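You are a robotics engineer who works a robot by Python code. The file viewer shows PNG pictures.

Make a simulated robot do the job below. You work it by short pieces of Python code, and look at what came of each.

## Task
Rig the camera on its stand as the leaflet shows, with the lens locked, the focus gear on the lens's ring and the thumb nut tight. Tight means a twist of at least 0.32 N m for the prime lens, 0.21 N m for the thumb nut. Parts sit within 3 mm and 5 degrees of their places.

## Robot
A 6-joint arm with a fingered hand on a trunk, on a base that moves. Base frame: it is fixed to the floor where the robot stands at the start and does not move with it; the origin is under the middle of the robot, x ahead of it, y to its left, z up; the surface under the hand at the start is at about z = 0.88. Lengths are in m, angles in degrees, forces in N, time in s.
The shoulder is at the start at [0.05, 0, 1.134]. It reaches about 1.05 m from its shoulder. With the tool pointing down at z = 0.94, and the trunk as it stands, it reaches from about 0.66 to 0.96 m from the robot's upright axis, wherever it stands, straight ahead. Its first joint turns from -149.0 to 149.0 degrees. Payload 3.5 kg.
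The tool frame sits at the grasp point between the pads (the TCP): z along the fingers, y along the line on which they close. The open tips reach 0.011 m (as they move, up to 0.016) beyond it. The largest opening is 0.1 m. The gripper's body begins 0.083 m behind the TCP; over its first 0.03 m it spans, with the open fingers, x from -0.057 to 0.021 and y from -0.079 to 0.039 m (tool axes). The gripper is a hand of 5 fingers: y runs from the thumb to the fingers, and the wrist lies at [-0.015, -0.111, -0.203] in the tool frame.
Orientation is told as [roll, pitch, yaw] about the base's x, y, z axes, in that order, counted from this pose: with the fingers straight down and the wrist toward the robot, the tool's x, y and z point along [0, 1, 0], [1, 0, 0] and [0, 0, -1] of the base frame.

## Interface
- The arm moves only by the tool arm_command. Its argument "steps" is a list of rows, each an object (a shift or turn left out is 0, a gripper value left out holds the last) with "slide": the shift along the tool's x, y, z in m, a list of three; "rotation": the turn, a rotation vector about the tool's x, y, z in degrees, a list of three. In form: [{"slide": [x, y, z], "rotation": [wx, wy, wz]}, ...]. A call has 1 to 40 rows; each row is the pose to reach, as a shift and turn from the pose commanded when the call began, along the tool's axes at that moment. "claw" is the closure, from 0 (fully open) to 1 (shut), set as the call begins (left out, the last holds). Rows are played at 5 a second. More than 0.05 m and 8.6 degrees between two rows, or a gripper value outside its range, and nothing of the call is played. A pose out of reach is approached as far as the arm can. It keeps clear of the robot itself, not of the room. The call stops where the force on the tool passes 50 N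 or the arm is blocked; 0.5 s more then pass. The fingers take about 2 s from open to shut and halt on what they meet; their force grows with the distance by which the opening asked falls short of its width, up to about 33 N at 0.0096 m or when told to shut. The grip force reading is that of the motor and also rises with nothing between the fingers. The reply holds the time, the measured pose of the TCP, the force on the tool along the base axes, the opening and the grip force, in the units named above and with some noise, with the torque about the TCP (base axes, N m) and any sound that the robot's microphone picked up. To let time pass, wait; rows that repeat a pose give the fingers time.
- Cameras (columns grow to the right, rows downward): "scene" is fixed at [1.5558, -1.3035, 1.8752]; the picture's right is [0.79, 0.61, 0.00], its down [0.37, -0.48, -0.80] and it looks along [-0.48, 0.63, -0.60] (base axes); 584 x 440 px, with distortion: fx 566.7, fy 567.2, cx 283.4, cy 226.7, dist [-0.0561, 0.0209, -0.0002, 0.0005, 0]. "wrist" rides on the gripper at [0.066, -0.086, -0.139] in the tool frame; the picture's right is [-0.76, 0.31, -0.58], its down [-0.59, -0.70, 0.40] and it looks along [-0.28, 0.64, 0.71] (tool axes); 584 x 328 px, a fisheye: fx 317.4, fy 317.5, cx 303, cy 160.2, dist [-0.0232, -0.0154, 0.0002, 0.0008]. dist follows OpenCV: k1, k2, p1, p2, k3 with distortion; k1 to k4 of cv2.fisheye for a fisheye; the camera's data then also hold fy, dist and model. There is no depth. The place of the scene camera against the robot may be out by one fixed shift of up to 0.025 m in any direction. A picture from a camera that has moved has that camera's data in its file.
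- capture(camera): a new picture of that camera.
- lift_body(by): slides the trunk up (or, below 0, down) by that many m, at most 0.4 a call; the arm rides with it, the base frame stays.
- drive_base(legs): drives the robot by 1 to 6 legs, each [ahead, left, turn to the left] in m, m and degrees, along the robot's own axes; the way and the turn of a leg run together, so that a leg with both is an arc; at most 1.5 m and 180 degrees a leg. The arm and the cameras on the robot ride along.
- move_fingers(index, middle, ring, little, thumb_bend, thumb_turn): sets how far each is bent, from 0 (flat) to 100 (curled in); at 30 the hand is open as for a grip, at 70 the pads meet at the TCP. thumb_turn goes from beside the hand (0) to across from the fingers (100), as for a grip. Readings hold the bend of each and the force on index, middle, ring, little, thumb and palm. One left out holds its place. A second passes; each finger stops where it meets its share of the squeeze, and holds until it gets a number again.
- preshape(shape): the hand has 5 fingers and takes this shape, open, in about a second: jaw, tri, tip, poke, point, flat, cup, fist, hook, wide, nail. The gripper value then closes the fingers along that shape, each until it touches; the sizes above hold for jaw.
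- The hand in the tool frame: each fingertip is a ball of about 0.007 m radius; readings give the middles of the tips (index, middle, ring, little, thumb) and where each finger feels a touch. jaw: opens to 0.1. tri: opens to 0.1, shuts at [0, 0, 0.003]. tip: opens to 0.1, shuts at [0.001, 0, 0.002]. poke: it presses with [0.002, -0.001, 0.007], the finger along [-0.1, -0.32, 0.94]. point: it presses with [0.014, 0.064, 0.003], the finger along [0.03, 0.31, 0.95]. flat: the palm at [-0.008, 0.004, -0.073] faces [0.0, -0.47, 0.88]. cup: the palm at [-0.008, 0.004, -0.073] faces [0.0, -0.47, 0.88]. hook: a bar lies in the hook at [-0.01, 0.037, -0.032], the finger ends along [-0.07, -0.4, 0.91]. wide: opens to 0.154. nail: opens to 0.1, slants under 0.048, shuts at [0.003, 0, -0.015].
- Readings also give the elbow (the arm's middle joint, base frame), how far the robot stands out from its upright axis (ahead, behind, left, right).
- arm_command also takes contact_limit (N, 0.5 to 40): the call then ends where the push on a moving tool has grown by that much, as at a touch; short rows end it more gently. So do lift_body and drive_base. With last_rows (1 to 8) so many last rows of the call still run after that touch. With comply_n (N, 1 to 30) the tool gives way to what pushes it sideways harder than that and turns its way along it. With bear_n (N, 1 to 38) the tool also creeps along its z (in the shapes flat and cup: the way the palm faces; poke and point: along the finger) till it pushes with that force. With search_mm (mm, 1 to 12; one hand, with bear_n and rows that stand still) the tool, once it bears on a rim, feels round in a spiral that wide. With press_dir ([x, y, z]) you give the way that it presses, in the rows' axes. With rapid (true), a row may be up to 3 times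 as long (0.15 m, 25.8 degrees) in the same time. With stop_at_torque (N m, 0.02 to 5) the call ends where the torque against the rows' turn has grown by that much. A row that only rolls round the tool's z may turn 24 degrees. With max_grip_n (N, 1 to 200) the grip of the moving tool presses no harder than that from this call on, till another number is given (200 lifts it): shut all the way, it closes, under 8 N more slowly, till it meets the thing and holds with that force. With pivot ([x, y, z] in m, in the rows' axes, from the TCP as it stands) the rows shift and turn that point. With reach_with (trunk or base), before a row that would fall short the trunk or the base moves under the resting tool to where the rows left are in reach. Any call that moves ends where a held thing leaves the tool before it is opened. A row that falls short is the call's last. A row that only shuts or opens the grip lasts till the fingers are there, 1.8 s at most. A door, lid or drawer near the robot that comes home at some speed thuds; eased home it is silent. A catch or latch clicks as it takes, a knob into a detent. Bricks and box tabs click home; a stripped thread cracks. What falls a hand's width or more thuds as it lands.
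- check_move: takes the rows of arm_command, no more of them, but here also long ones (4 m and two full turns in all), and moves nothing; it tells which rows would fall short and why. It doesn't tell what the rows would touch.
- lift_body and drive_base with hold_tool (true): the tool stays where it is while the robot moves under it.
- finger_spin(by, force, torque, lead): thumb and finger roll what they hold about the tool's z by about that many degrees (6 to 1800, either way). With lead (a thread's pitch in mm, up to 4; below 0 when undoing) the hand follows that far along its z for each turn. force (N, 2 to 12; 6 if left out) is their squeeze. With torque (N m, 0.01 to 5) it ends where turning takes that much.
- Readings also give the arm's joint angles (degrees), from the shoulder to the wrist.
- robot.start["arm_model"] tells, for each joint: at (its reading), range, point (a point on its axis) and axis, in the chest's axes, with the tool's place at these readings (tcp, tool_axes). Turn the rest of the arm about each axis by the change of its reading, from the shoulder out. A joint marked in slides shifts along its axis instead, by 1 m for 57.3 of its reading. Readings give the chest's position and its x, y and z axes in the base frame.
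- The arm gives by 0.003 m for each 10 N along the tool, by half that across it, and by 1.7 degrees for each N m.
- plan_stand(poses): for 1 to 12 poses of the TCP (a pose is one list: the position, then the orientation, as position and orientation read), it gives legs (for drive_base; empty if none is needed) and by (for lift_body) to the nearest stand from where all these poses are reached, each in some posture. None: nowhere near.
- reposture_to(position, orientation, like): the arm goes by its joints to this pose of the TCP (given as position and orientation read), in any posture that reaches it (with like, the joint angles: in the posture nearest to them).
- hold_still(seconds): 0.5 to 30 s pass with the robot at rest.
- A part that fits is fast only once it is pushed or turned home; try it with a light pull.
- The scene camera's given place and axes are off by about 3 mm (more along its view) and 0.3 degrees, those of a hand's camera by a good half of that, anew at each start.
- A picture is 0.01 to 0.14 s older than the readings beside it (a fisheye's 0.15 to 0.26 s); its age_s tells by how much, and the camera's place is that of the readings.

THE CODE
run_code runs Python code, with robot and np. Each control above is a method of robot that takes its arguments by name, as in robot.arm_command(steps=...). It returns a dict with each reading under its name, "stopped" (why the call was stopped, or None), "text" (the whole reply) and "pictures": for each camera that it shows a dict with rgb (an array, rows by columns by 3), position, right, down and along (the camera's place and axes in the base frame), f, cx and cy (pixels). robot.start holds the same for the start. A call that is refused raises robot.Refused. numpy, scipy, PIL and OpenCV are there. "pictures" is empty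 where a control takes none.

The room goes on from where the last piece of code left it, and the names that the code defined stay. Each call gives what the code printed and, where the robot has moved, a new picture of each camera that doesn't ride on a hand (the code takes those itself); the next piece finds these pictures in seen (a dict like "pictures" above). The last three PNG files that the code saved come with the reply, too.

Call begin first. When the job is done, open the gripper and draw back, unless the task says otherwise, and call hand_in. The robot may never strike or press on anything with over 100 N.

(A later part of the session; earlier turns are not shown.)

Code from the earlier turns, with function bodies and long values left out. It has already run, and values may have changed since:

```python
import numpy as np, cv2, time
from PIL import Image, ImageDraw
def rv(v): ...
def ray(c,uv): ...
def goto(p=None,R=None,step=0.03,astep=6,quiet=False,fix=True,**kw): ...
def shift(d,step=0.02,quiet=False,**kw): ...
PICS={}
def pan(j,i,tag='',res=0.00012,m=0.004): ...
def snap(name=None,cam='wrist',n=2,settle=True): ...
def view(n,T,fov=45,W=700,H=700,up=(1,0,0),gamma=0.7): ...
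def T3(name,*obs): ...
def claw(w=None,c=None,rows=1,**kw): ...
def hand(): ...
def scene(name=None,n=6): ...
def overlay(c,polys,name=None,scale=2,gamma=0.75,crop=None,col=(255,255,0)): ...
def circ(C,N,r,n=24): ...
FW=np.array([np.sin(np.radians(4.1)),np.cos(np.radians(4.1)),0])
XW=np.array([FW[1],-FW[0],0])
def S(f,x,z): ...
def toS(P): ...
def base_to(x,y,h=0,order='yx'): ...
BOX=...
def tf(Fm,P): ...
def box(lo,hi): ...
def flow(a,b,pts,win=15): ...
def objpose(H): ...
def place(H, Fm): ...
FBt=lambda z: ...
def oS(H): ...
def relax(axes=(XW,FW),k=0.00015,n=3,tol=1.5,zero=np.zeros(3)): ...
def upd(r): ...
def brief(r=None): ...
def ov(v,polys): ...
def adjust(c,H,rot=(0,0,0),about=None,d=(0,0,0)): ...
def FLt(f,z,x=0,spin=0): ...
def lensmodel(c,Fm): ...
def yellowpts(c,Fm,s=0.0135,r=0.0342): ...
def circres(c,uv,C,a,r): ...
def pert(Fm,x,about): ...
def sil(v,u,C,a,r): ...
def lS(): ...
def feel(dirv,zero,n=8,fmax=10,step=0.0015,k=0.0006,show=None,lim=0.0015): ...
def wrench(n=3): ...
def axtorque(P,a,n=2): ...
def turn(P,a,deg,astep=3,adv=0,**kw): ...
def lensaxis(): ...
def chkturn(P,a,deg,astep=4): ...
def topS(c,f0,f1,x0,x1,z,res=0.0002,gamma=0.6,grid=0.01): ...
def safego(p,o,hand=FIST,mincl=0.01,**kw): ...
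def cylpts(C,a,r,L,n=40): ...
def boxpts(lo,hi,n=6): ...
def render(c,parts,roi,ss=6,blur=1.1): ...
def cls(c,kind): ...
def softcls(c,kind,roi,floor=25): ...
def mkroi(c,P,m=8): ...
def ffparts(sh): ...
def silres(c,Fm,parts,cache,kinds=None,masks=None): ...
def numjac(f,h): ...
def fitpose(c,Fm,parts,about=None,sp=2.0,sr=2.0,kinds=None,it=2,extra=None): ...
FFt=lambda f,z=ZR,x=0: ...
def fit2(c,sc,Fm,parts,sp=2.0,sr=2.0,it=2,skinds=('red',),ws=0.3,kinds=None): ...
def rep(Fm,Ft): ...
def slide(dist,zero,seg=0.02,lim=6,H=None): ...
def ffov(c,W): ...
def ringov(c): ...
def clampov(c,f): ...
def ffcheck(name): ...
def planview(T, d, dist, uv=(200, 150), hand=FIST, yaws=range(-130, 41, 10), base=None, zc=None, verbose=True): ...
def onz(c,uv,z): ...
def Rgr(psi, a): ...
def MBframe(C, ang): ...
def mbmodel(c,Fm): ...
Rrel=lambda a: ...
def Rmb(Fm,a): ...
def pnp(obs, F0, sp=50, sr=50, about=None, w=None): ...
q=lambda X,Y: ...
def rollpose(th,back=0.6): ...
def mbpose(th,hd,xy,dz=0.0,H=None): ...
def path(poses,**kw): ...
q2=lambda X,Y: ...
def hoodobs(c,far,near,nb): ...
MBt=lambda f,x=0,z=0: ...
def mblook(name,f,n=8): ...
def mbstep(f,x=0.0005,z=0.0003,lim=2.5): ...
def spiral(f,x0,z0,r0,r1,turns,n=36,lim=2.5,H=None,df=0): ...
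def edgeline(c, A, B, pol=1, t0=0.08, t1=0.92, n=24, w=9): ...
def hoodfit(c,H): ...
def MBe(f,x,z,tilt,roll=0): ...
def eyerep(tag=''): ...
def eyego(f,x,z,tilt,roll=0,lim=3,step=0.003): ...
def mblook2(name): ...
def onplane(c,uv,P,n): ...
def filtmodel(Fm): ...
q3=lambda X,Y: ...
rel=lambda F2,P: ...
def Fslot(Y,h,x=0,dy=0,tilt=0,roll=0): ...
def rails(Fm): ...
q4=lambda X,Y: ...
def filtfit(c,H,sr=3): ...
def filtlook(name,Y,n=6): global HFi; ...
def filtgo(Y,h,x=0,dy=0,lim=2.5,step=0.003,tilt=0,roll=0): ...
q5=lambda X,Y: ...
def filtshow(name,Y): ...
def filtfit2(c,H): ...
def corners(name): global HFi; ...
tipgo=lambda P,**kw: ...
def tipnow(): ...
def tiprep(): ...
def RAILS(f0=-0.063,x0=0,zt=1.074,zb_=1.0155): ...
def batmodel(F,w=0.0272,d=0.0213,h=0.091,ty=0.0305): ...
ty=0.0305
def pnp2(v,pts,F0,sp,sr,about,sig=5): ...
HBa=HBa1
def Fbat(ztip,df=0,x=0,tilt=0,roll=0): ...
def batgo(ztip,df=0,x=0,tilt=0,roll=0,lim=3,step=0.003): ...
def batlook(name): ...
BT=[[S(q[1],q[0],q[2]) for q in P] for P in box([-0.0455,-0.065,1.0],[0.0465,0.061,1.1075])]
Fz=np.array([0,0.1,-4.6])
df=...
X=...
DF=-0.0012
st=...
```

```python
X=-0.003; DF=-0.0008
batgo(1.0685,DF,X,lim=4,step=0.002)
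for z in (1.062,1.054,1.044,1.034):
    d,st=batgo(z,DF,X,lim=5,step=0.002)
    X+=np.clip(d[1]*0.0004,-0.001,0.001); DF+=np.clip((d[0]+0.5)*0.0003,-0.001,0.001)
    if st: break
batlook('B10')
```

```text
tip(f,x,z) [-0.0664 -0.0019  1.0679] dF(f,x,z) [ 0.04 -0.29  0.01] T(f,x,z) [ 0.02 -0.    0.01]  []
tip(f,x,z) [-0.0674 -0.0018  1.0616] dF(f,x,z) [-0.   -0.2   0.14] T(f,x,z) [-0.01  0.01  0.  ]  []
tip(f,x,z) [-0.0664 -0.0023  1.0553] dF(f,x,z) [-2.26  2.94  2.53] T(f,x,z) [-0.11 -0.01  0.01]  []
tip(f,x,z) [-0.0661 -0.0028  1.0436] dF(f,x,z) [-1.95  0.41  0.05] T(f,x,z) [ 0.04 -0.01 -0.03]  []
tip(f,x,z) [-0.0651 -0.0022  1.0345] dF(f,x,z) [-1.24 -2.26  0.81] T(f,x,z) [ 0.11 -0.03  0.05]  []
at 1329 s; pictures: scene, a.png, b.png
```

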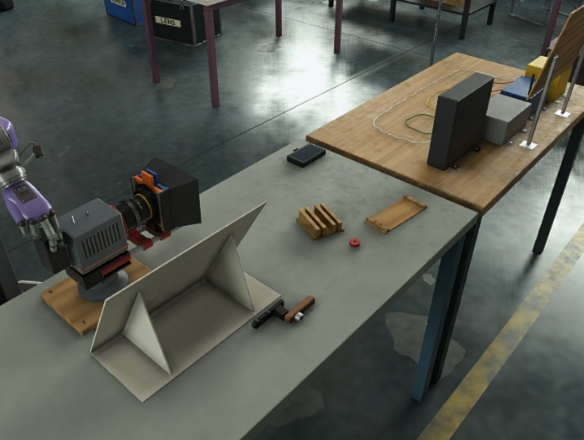

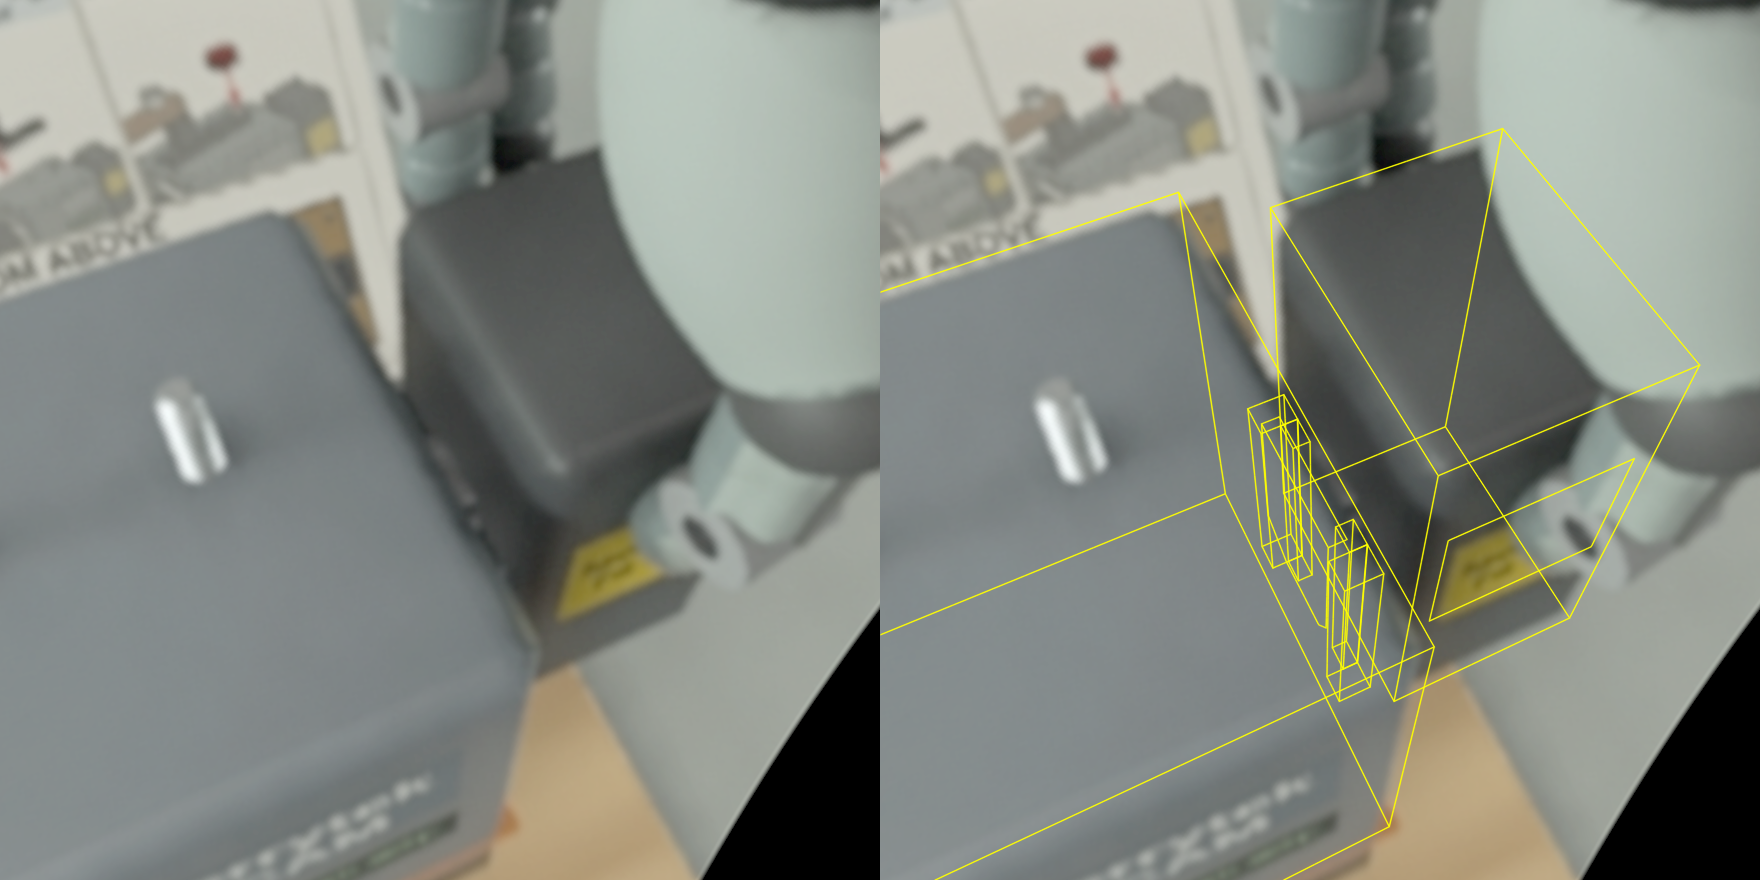

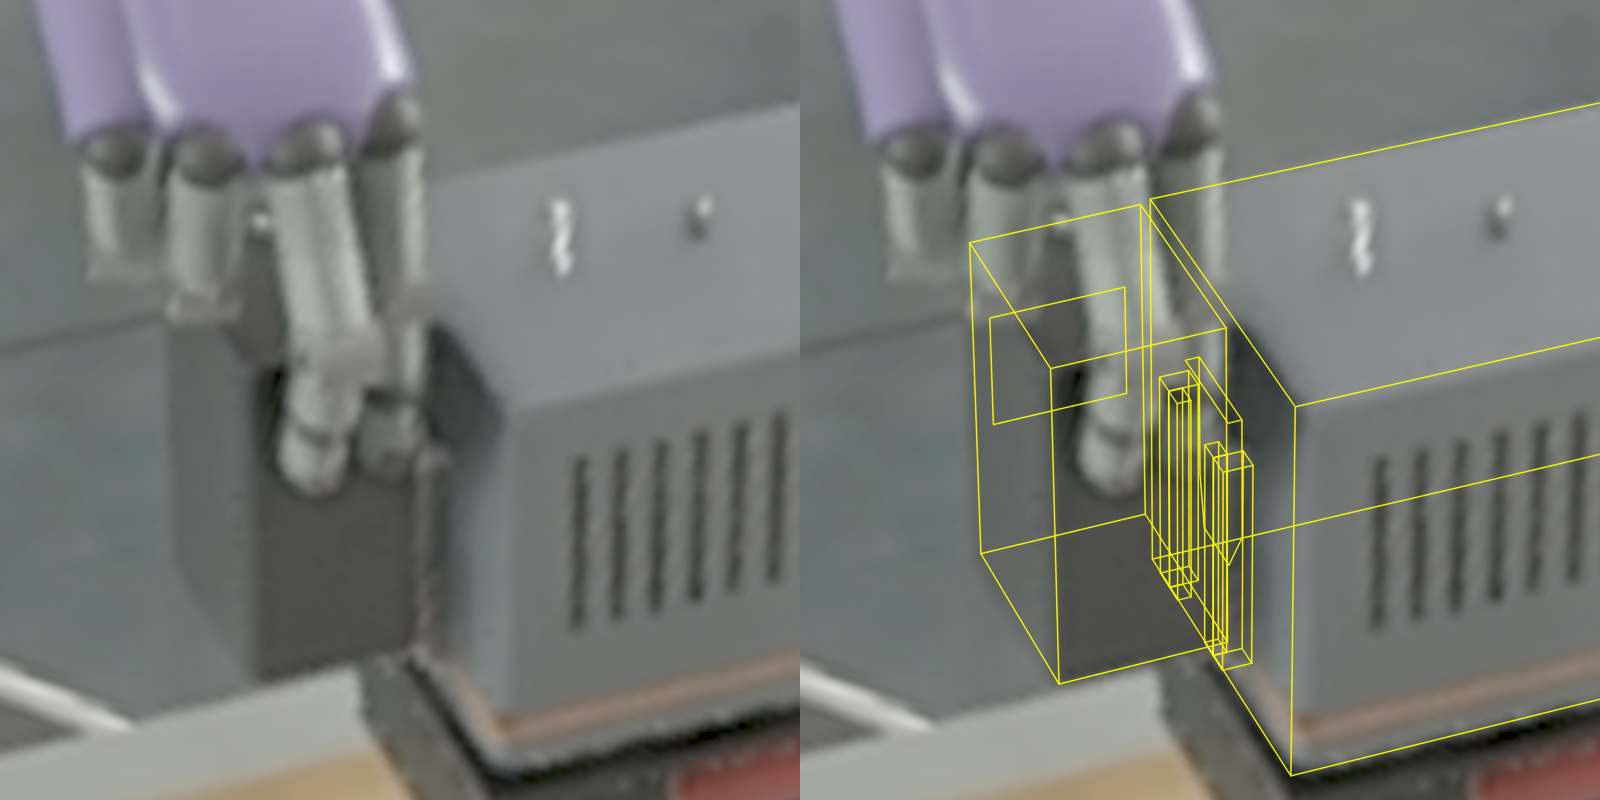

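```python
def sounds(r): 
    return [l for l in r['text'].split('\n') if any(w in l.lower() for w in ('sound','click','thud','crack'))]
def batgo2(ztip,lim,step=0.0015):
    pp,RR=place(HBa,Fbat(ztip,DF,X)); r=goto(pp,RR,step=step,astep=2,contact_limit=lim,quiet=True); st=r['stopped']; print(sounds(r))
    r=upd(robot.hold_still(seconds=0.5)); W=objpose(HBa); dF=np.array(r['mean force'])-Fz; d=np.array([dF@FW,dF@XW,dF[2]])
    print('tip(f,x,z)',toS(tf(W,[0,ty-0.0012,0.007])).round(4),'dF(f,x,z)',d.round(2),'STOP' if st else '',sounds(r)); return d,st
for z in (1.027,1.022,1.018,1.014):
    d,st=batgo2(z,8)
    X+=np.clip(d[1]*0.0003,-0.001,0.001); DF+=np.clip((d[0]+0.5)*0.0003,-0.001,0.001)
    if st or d[2]>8: break
hand(); batlook('B11')
```

```text
[]
tip(f,x,z) [-0.066  -0.0017  1.0278] dF(f,x,z) [-1.99 -1.33  1.27]  []
[]
tip(f,x,z) [-0.0671 -0.0033  1.0218] dF(f,x,z) [1.38 3.08 2.43]  []
[]
tip(f,x,z) [-0.0659 -0.0026  1.02  ] dF(f,x,z) [-1.21  1.2   6.33]  []
   >> 1335.2 {'heard': 'snap'}
[]
tip(f,x,z) [-0.0676 -0.0029  1.0198] dF(f,x,z) [1.43 1.3  3.84] STOP []
bend [46.0, 48.0, 100.0, 100.0, 51.0, 100.0] ff [10.0, 12.7, 0.0, 0.0, 21.1, 0.1] tips [[0.0082, 0.0358, 0.0038], [-0.0086, 0.0348, 0.0043], [-0.0235, -0.0199, -0.0548], [-0.0322, -0.0169, -0.0629], [0.0001, -0.0326, 0.003]] {'touch': [[0.0093, 0.0296, -0.016], [-0.0088, 0.0299, 0.0047], None, None, [0.0001, -0.0278, 0.0036]]}
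at 1336 s; pictures: scene, a.png, b.png
```

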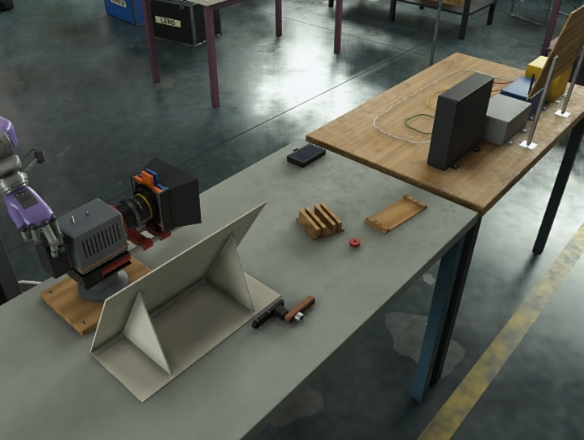

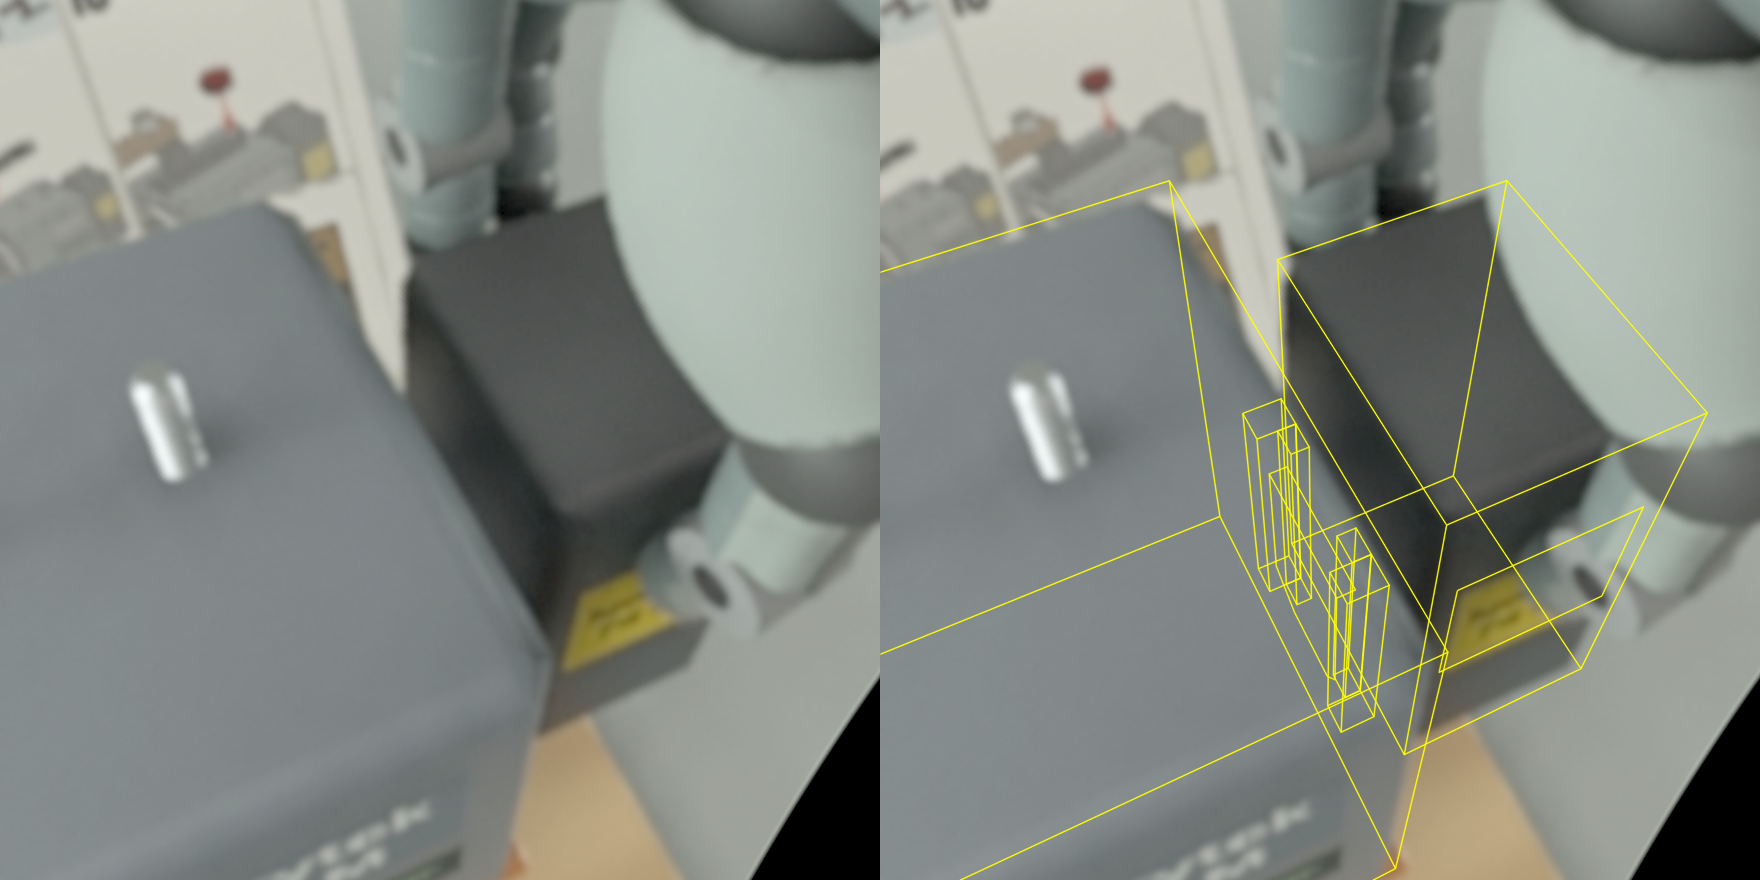

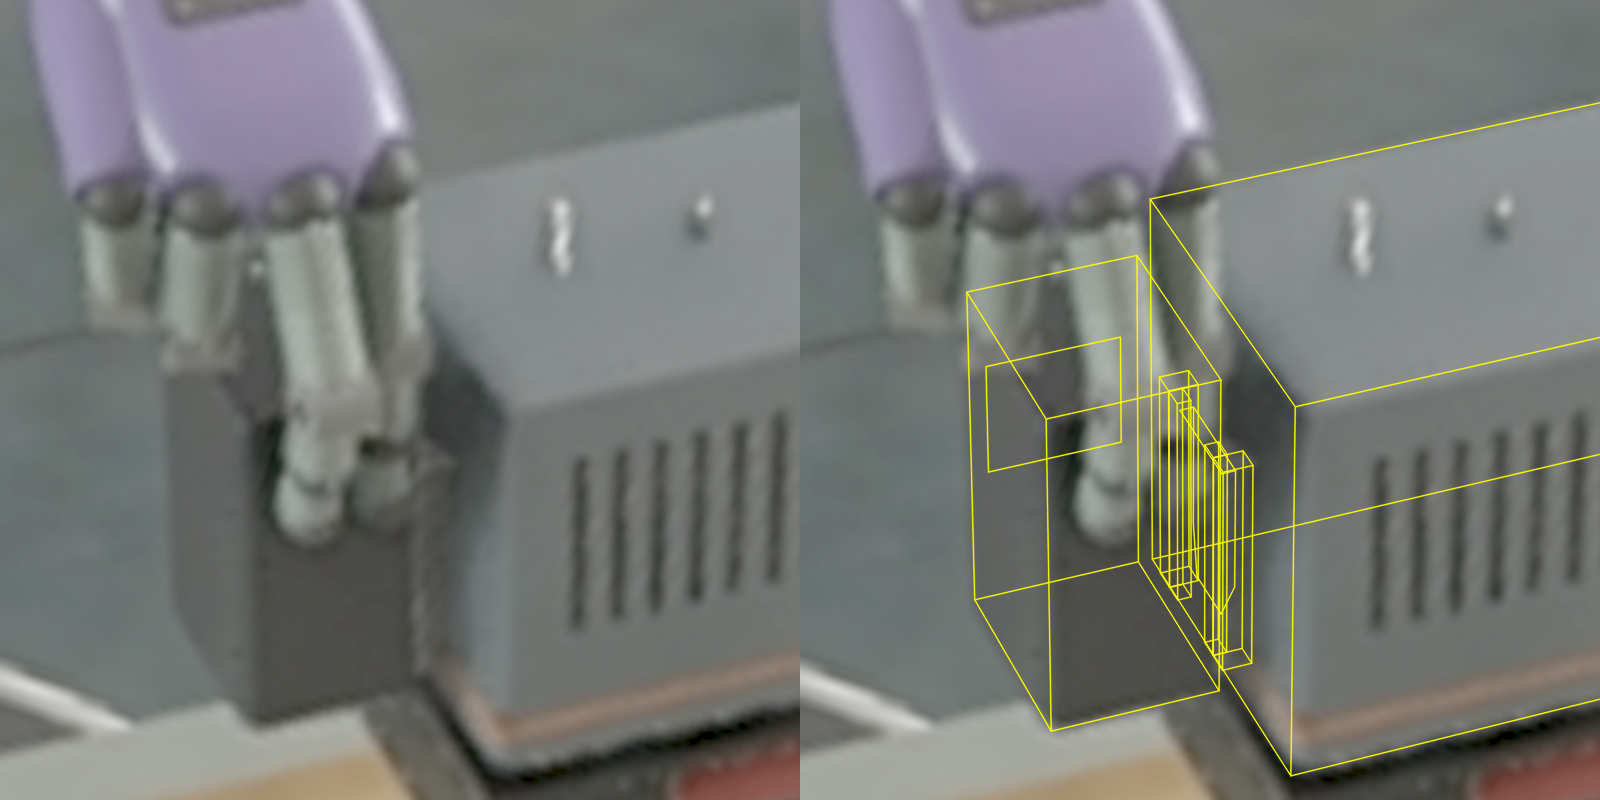

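```python
d,st=batgo2(1.0245,7); d,st=batgo2(1.026,4) if d[2]>-3 else (d,st)
d,st=batgo2(1.0205,7)
claw(0.066,rows=2); claw(0.085,rows=2,max_grip_n=200)
shift([0,0,0.05],step=0.015,contact_limit=4); shift([0,0,0.1],step=0.03)
s=scene('sB12',n=6); c=snap('B12',n=3)
FBs=Fbat(1.020,0,0); M=batmodel(FBs)+BT
v=view(s,S(-0.05,0,1.07),fov=9,W=800,H=800,up=(0,0,1),gamma=0.5)
Image.fromarray(np.hstack([v['rgb'],overlay(v,M,scale=1,gamma=1)])).save('b.png')
BOX.pop('batt'); BOX['rig']=([0.51,-0.89,0.8],[0.63,-0.59,1.13])
Image.fromarray(np.hstack([pan(3,1),pan(4,1)])).save('a.png')
```

```text
[]
tip(f,x,z) [-0.0661 -0.0024  1.0213] dF(f,x,z) [ 0.5  -2.18 -6.38]  []
[]
tip(f,x,z) [-0.0662 -0.0014  1.0211] dF(f,x,z) [-0.55 -3.93 -5.26]  []
t 1341.7 p [0.5596, -0.855, 1.0872] o [-0.5, 1.5, -4.5] F [-0.23, 0.24, -1.06] T [-0.01, 0.02, 0.0] w 0.0682 ff 0.0 
t 1342.8 p [0.5596, -0.855, 1.0872] o [-0.5, 1.5, -4.5] F [0.17, -0.02, -0.18] T [0.01, 0.01, 0.0] w 0.0843 ff 0.0 
t 1345.2 p [0.5574, -0.8563, 1.1379] o [-0.3, -0.2, -4.5] F [0.1, 0.1, -0.4] T [0.0, -0.01, 0.04] w 0.0843 ff 0.1 
t 1346.5 p [0.5591, -0.8524, 1.2378] o [-0.3, -0.2, -4.5] F [-0.2, 0.4, -0.6] T [-0.03, 0.03, 0.0] w 0.0843 ff 0.1 
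Traceback (most recent call last):
  File "code237", line 10, in <module>
    Image.fromarray(np.hstack([pan(3,1),pan(4,1)])).save('a.png')
                               ~~~^^^^^
  File "code11", line 2, in pan
    def pan(j,i,tag='',res=0.00012,m=0.004): return leaf(PICS[f'L{j}{i}{tag}'],US[i]-0.04-m,US[i]+0.04+m,VS[j]-0.044-m,VS[j]+0.044+m,res)
                                                         ~~~~^^^^^^^^^^^^^^^^^
KeyError: 'L31'
at 1347 s; pictures: scene, b.png
```

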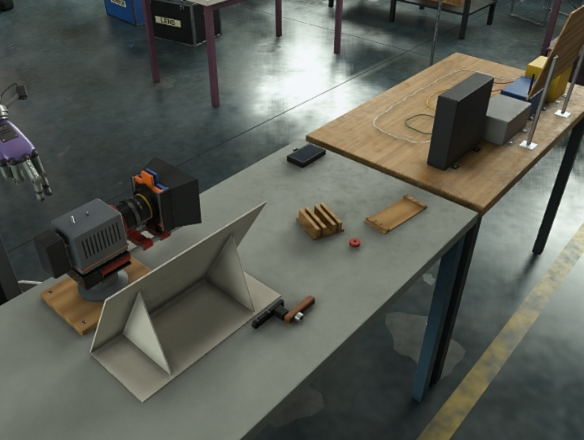

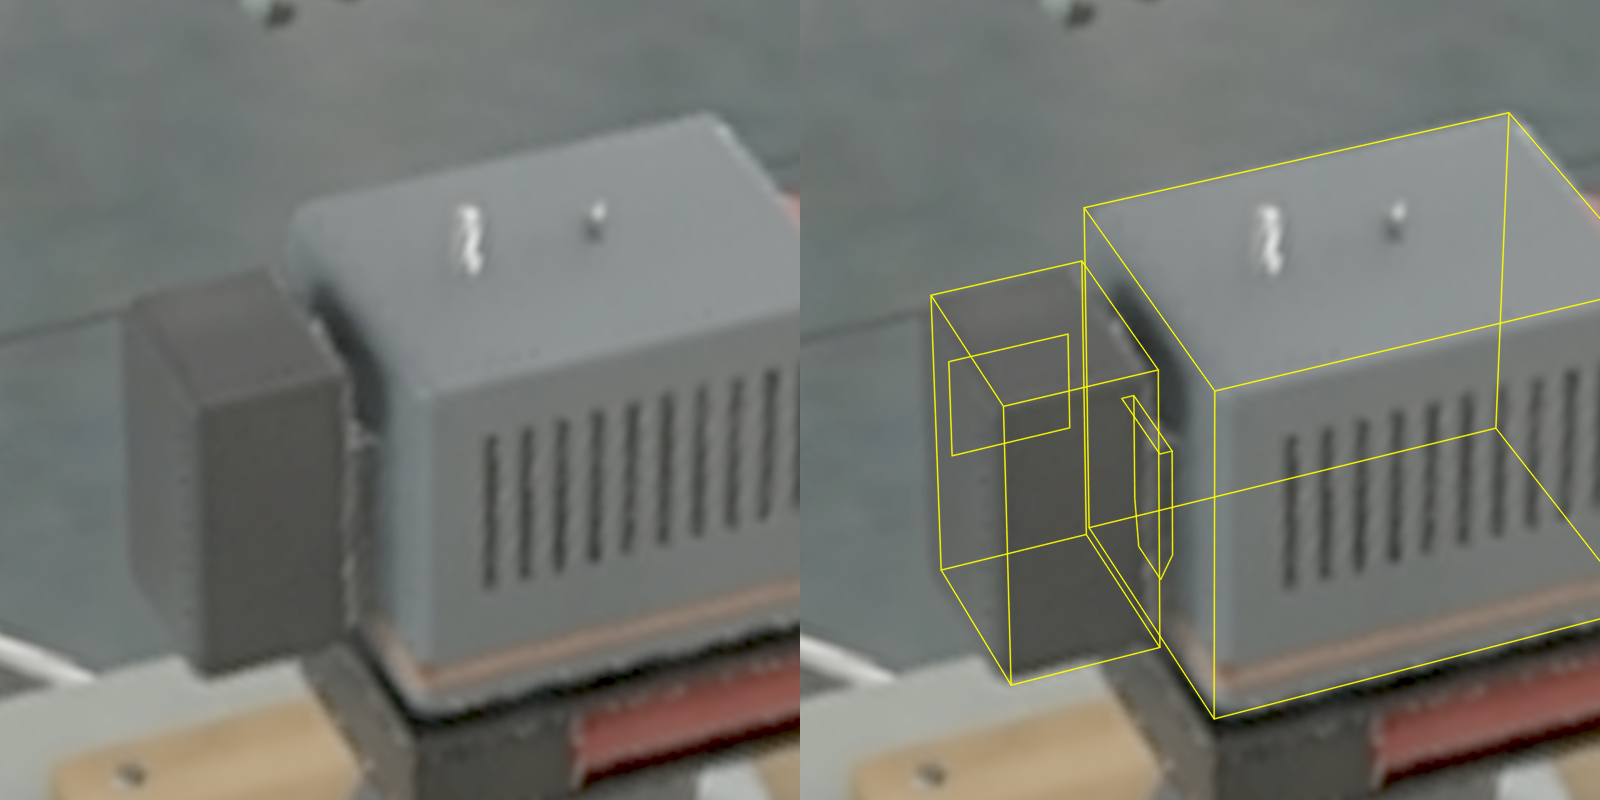

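```python
print([k for k in PICS if k.startswith('L')])
Image.fromarray(np.hstack([pan(1,3),pan(1,4)])).save('a.png')
Image.fromarray(np.hstack([pan(2,0),pan(2,1),pan(2,2)])).resize((1800,654)).save('b.png')
Image.fromarray(np.hstack([pan(2,3),pan(2,4)])).save('c.png')
```

```text
['L00', 'L01', 'L02', 'L03', 'L04', 'L14', 'L13', 'L12', 'L11', 'L10', 'L20', 'L21', 'L23', 'L24']
Traceback (most recent call last):
  File "code238", line 3, in <module>
    Image.fromarray(np.hstack([pan(2,0),pan(2,1),pan(2,2)])).resize((1800,654)).save('b.png')
                                                 ~~~^^^^^
  File "code11", line 2, in pan
    def pan(j,i,tag='',res=0.00012,m=0.004): return leaf(PICS[f'L{j}{i}{tag}'],US[i]-0.04-m,US[i]+0.04+m,VS[j]-0.044-m,VS[j]+0.044+m,res)
                                                         ~~~~^^^^^^^^^^^^^^^^^
KeyError: 'L22'
at 1347 s; pictures: a.png
```

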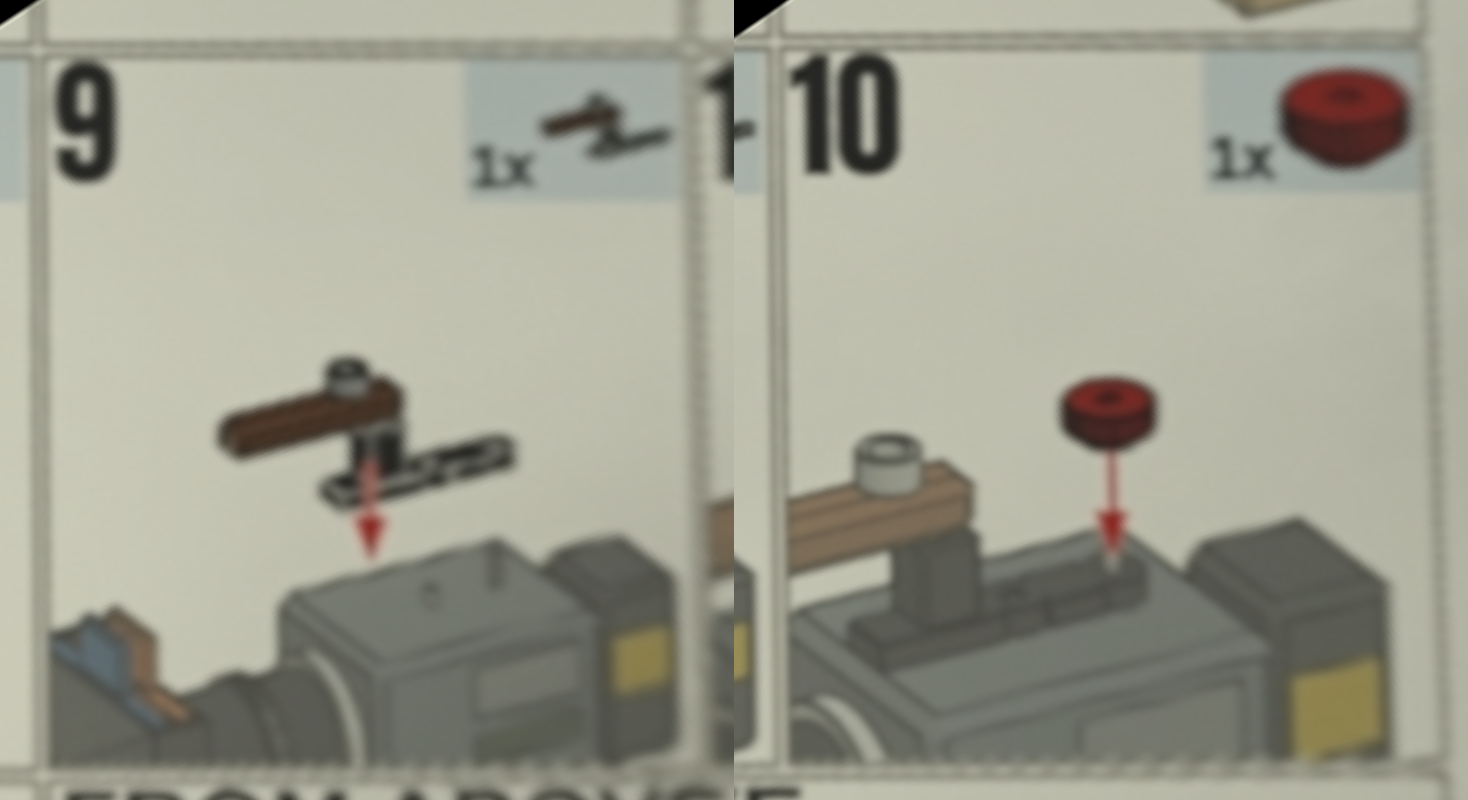

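```python
upd(robot.preshape(shape='fist'))
goto([0.53,-0.80,1.30],[0,0,0])
base_to(-0.2,-0.18,0,'yx')
base_to(0.2,-0.18,0,'yx')
TH=np.array([0.985,-0.555,0.895])
BOX['handle']=([0.935,-0.645,0.8],[1.035,-0.47,0.915])
PV={}
for k,d in enumerate(([0,-0.3,-1],[-0.2,-0.6,-1],[0,-1,-0.8],[-0.5,-0.6,-1],[0.3,-1,-0.6],[-0.6,-1,-0.6],[0,-0.1,-1])):
  for dist in (0.245,0.27,0.30):
    print(k,dist,end=' '); pv=planview(TH,d,dist)
    if pv is not None: PV[k]=pv; break
```

```text
t 1349.8 p [0.5303, -0.8034, 1.3] o [-0.2, -0.4, 0.1] F [-0.1, -0.5, 0.7] T [-0.01, -0.01, -0.02] w 0.0 ff 0.1 
t 1353.8 p [0.5416, -0.215, 1.3] o [0.0, -0.2, 1.1] F [-0.2, -0.5, 0.6] T [0.0, 0.04, -0.03] w 0.0 ff 0.1 
base [-0.2007, -0.1919, 2.0]
t 1357.0 p [0.9525, -0.2147, 1.3001] o [-0.1, -0.2, -0.2] F [0.6, -0.1, 0.3] T [0.04, -0.01, 0.04] w 0.0 ff 0.0 
base [0.2064, -0.1776, 0.8]
0 0.245 none
0 0.27 [ 1.031 -0.482  0.983] [ 17.  43. 144.] mincl ('handle', 0.048) [  16.3   89.8    0.    18.8  -14.3  -89.8 -149.1] 76.9
1 0.245 [ 0.947 -0.479  0.952] [  10.    1. -124.] mincl ('leaf', 0.032) [ 15.3  86.2   0.   14.5 -36.9 -90.3 114.1] 140.4
2 0.245 [ 0.97  -0.531  0.994] [-50.  11. -33.] mincl ('handle', 0.056) [ 15.2  86.5   0.   15.4 -51.1 -71.9   7.2] 96.0
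3 0.245 [ 0.958 -0.498  0.976] [ -16.   -2. -107.] mincl ('leaf', 0.045) [  16.4   87.9    0.    18.7  -40.  -101.8   82.6] 126.2
4 0.245 [ 0.948 -0.524  0.985] [-52.  -2. -23.] mincl ('leaf', 0.046) [ 15.   83.1   0.   10.8 -60.2 -55.2  14.8] 111.3
5 0.245 none
5 0.27 none
5 0.3 none
6 0.245 [ 1.015 -0.491  0.969] [  7.  35. 156.] mincl ('leaf', 0.038) [  20.3   89.8    0.    18.4   -5.4  -92.6 -171.8] 92.9
at 1357 s; pictures: scene
```

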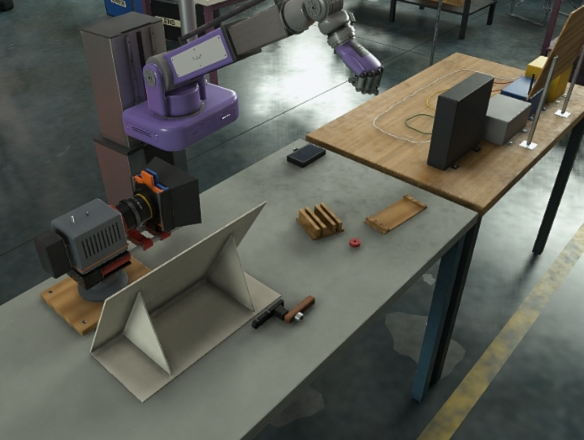

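```python
VH={}
safego([0.97,-0.33,1.15],[-20,0,-30])
safego(PV[2][0]+[0.01,0.12,0.03],PV[2][1]); safego(PV[2][0]+[0.01,0,0],PV[2][1],step=0.02,contact_limit=5)
c=snap('H2',n=5); VH[2]=view(c,TH,fov=42,W=880,H=880,up=(0,0,1),gamma=0.5)
safego(PV[2][0]+[0.01,0.11,0.02],PV[2][1])
safego(PV[3][0]+[0.01,0.08,0.02],PV[3][1]); safego(PV[3][0]+[0.005,0,0],PV[3][1],step=0.02,contact_limit=5)
c=snap('H3',n=5); VH[3]=view(c,TH,fov=42,W=880,H=880,up=(0,0,1),gamma=0.5)
Image.fromarray(np.hstack([VH[2]['rgb'],VH[3]['rgb']])).save('a.png')
s=scene('sH',n=8); vsH=view(s,TH,fov=11,W=900,H=900,up=(0,0,1),gamma=0.55); Image.fromarray(vsH['rgb']).save('b.png')
```

```text
t 1359.0 p [0.9702, -0.3276, 1.1492] o [-19.8, -0.2, -29.8] F [-0.1, 0.3, 0.4] T [0.02, 0.0, 0.0] w 0.0 ff 0.0 
t 1361.2 p [0.98, -0.4157, 1.0247] o [-50.3, 10.6, -33.4] F [-0.2, 0.3, 0.4] T [0.04, -0.02, -0.02] w 0.0 ff 0.0 
t 1366.4 p [0.9803, -0.529, 0.9905] o [-50.0, 10.9, -33.2] F [-0.4, 0.0, -0.3] T [0.01, -0.02, -0.02] w 0.0 ff 0.1 
t 1368.2 p [0.9788, -0.423, 1.0154] o [-50.1, 10.7, -33.1] F [-1.1, -0.5, 0.1] T [-0.03, 0.01, -0.06] w 0.0 ff 0.0 
t 1371.4 p [0.9688, -0.4182, 0.9968] o [-15.7, -2.1, -106.5] F [-0.3, -0.2, -0.5] T [0.0, 0.0, -0.01] w 0.0 ff 0.0 
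t 1375.4 p [0.9631, -0.4968, 0.9771] o [-15.9, -2.3, -106.9] F [0.7, -0.3, -0.5] T [-0.02, 0.01, 0.0] w 0.0 ff 0.1
at 1376 s; pictures: scene, a.png, b.png
```

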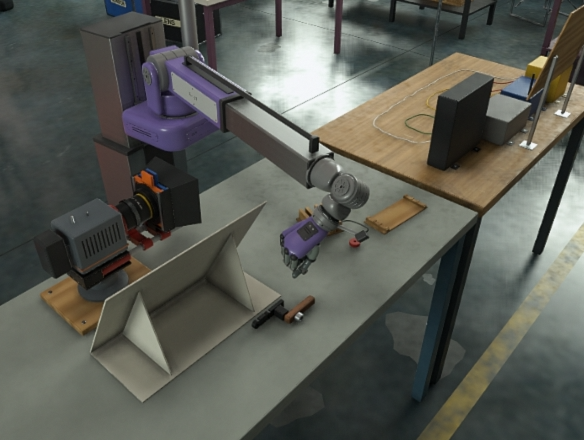

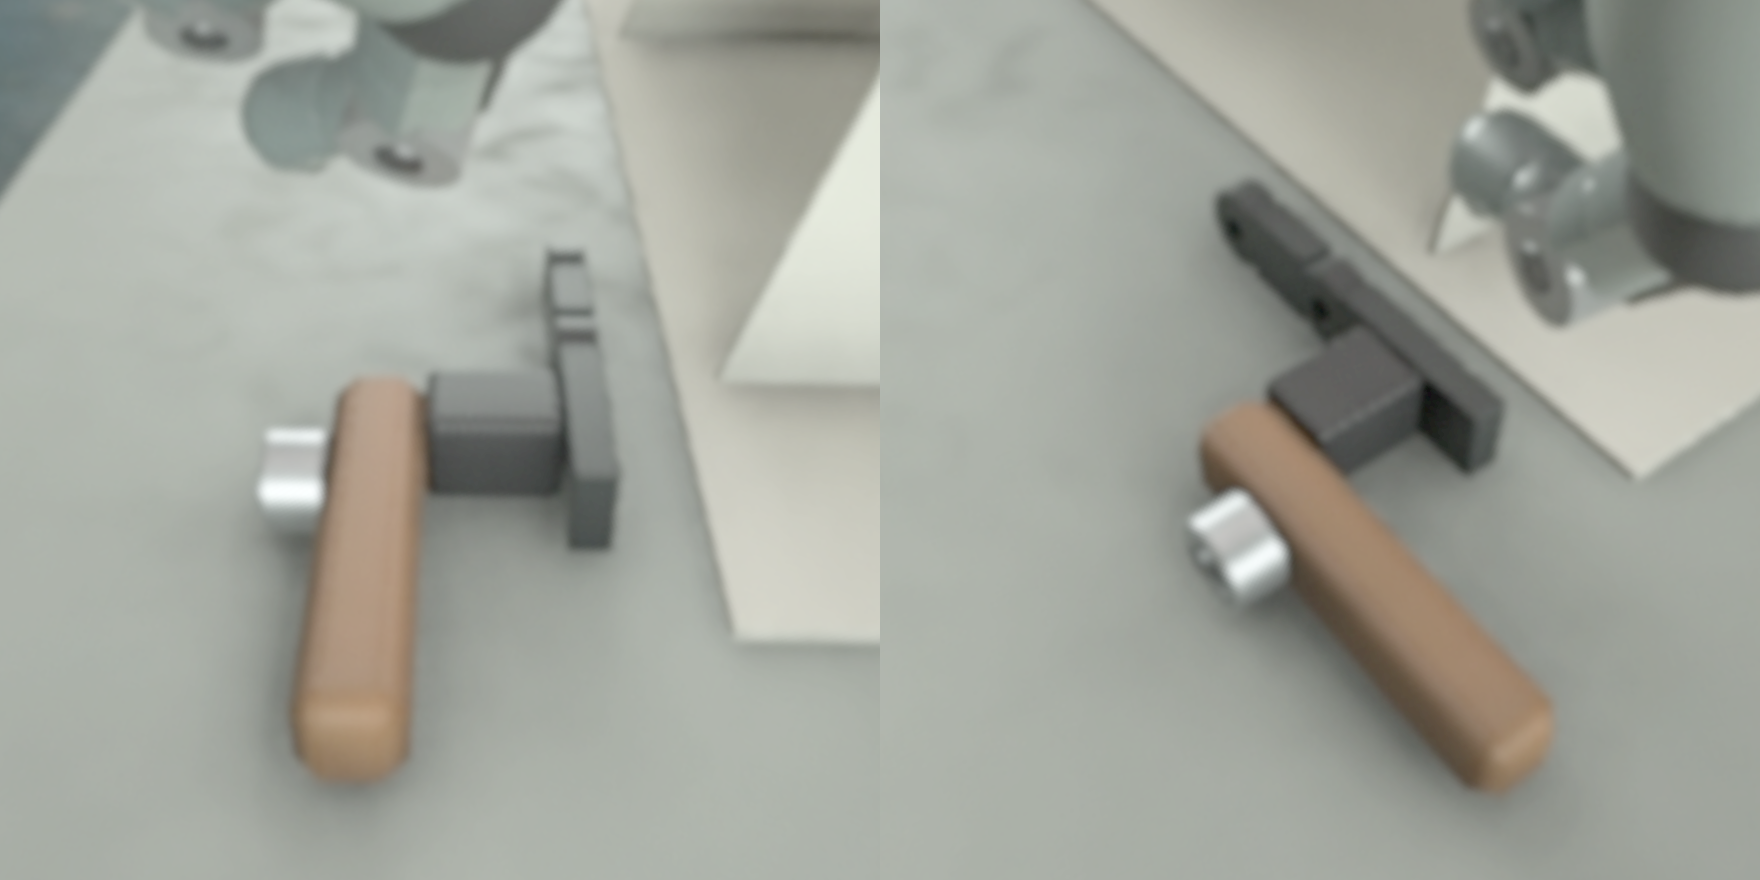

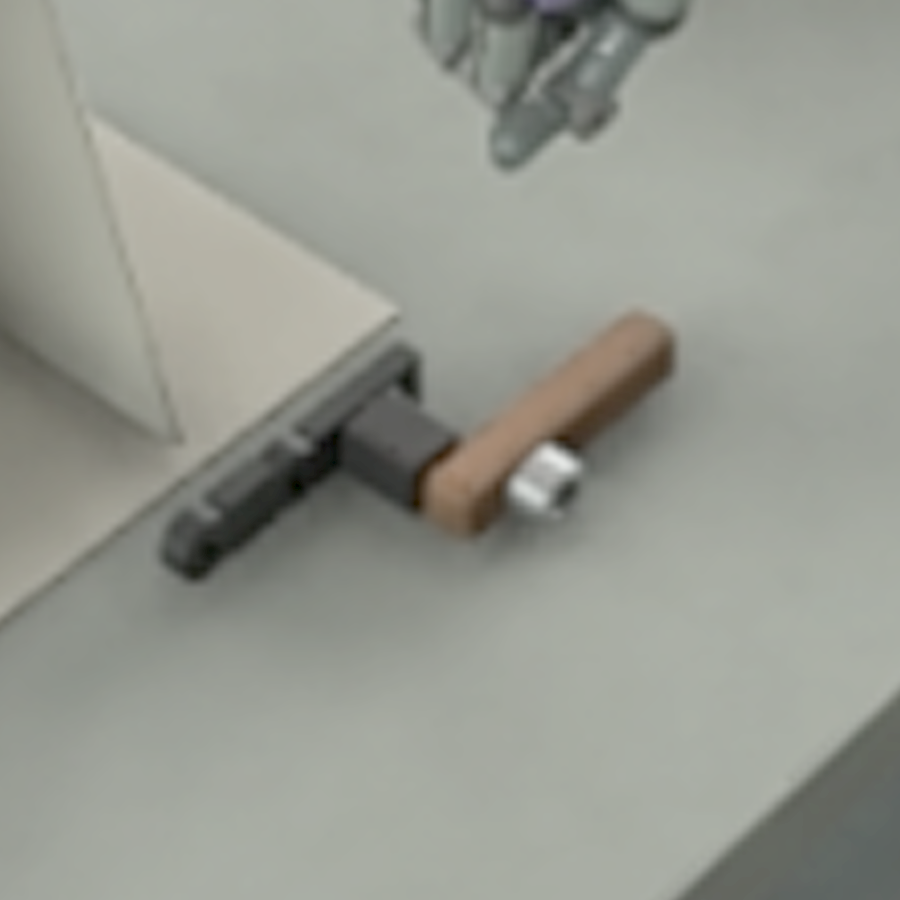

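```python
o=np.array([880,0]); A={}
def t(k,a,b,sv=None):
    L=[(VH[2],a),(VH[3],np.array(b)-o)] if a else [(VH[3],np.array(b)-o)]
    if sv: L.append((vsH,sv))
    A[k]=T3(k,*L)
t('plate front top outer',(616,474),(1502,402))
t('plate front top inner',(572,474),(1474,422))
t('plate front bot inner',(570,546),(1468,472))
t('plate front bot outer',(611,546),(1496,452))
t('post front top at plate',(558,424),(1424,380))
t('post front top at grip',(433,424),(1320,442))
t('post rear top at grip',(430,373),(1268,392))
t('post rear top at plate',(548,371),(1368,330))
t('grip front centre',(351,742),(1518,755))
t('plate rear top',(566,250),(1240,186))
t('hole pin',None,(1320,310),(298,484))
t('hole stud',None,(1235,230),(210,556))
t('socket hole',None,(1206,556),(566,492))
def onx(v,uv,x): 
    d=ray(v,uv); return v['position']+d*(x-v['position'][0])/d[0]
```

```text
plate front top outer [ 0.9516 -0.5333  0.9014] [[-1.3, 1.6], [0.4, -1.8]]
plate front top inner [ 0.9604 -0.5332  0.9019] [[-1.4, 1.8], [0.5, -2.1]]
plate front bot inner [ 0.9592 -0.5335  0.8825] [[-0.5, 0.6], [0.2, -0.7]]
plate front bot outer [ 0.9506 -0.533   0.8827] [[0.1, -0.2], [-0.0, 0.2]]
post front top at plate [ 0.9612 -0.5477  0.9034] [[-1.0, 1.2], [0.3, -1.4]]
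post front top at grip [ 0.9872 -0.5519  0.9005] [[-3.3, 4.0], [1.1, -5.0]]
post rear top at grip [ 0.987  -0.5693  0.9015] [[-3.2, 3.9], [1.1, -4.9]]
post rear top at plate [ 0.9608 -0.5661  0.9041] [[-0.4, 0.5], [0.1, -0.6]]
grip front centre [ 1.004  -0.4787  0.892 ] [[-2.7, 3.1], [0.3, -3.7]]
plate rear top [ 0.9476 -0.6288  0.8995] [[-0.1, 0.1], [0.0, -0.1]]
hole pin [ 0.9557 -0.5884  0.89  ] [[-0.4, 0.4], [-0.3, -0.4]]
hole stud [ 0.953  -0.6253  0.8897] [[-0.9, 1.1], [-0.8, -1.0]]
socket hole [ 1.0215 -0.5479  0.8944] [[0.4, -0.6], [0.4, 0.3]]
at 1376 s; pictures: none, as the robot has not moved
```

```python
def hmodel(F):
    # origin: pin hole on the plate's underside; x lateral, y forward, z up
    out=box([-0.0098,-0.047,0],[0.0098,0.0555,0.0088])+box([-0.0092,0.0205,0.0088],[0.0092,0.0415,0.0365])+box([-0.0105,0.019,0.0375],[0.0105,0.114,0.0585])
    Z=np.array([0,0,1.])
    for y in (0,-0.037): out+=[circ(np.array([0,y,0.0088]),Z,0.0038,20),circ(np.array([0,y,0.0]),Z,0.0038,20)]
    out+=[circ(np.array([0,0.046,0.0585]),Z,0.0098,32),circ(np.array([0,0.046,0.0705]),Z,0.0098,32),circ(np.array([0,0.046,0.0705]),Z,0.005,24)]
    return [tf(F,P) for P in out]
def Flie(P,yaw): return (np.array(P,float),rv([0,0,yaw])@np.array([[0,0,-1.],[0,1,0],[1,0,0]]).T)
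FH=Flie([0.9470,-0.5880,0.8918],-4.2)
for k in A: print(k,((FH[1].T@(A[k]-FH[0]))*1000).round(1))
Image.fromarray(np.hstack([overlay(VH[k],hmodel(FH),scale=1,gamma=1) for k in (2,3)])).save('a.png')
overlay(vsH,hmodel(FH),'b.png',scale=1,gamma=1);
```

```text
plate front top outer [-9.6 54.9  0.6]
plate front top inner [-10.1  55.6   9.3]
plate front bot inner [ 9.3 55.3  8.2]
plate front bot outer [ 9.1 55.1 -0.4]
post front top at plate [-11.6  41.2  11.2]
post front top at grip [-8.7 38.9 37.5]
post rear top at grip [-9.7 21.6 38.5]
post rear top at plate [-12.3  22.9  12.2]
grip front centre [ -0.2 113.1  48.9]
plate rear top [ -7.7 -40.7   3.5]
hole pin [1.8 0.2 8.7]
hole stud [  2.1 -36.8   8.7]
socket hole [-2.6 45.5 71.4]
at 1376 s; pictures: a.png, b.png
```

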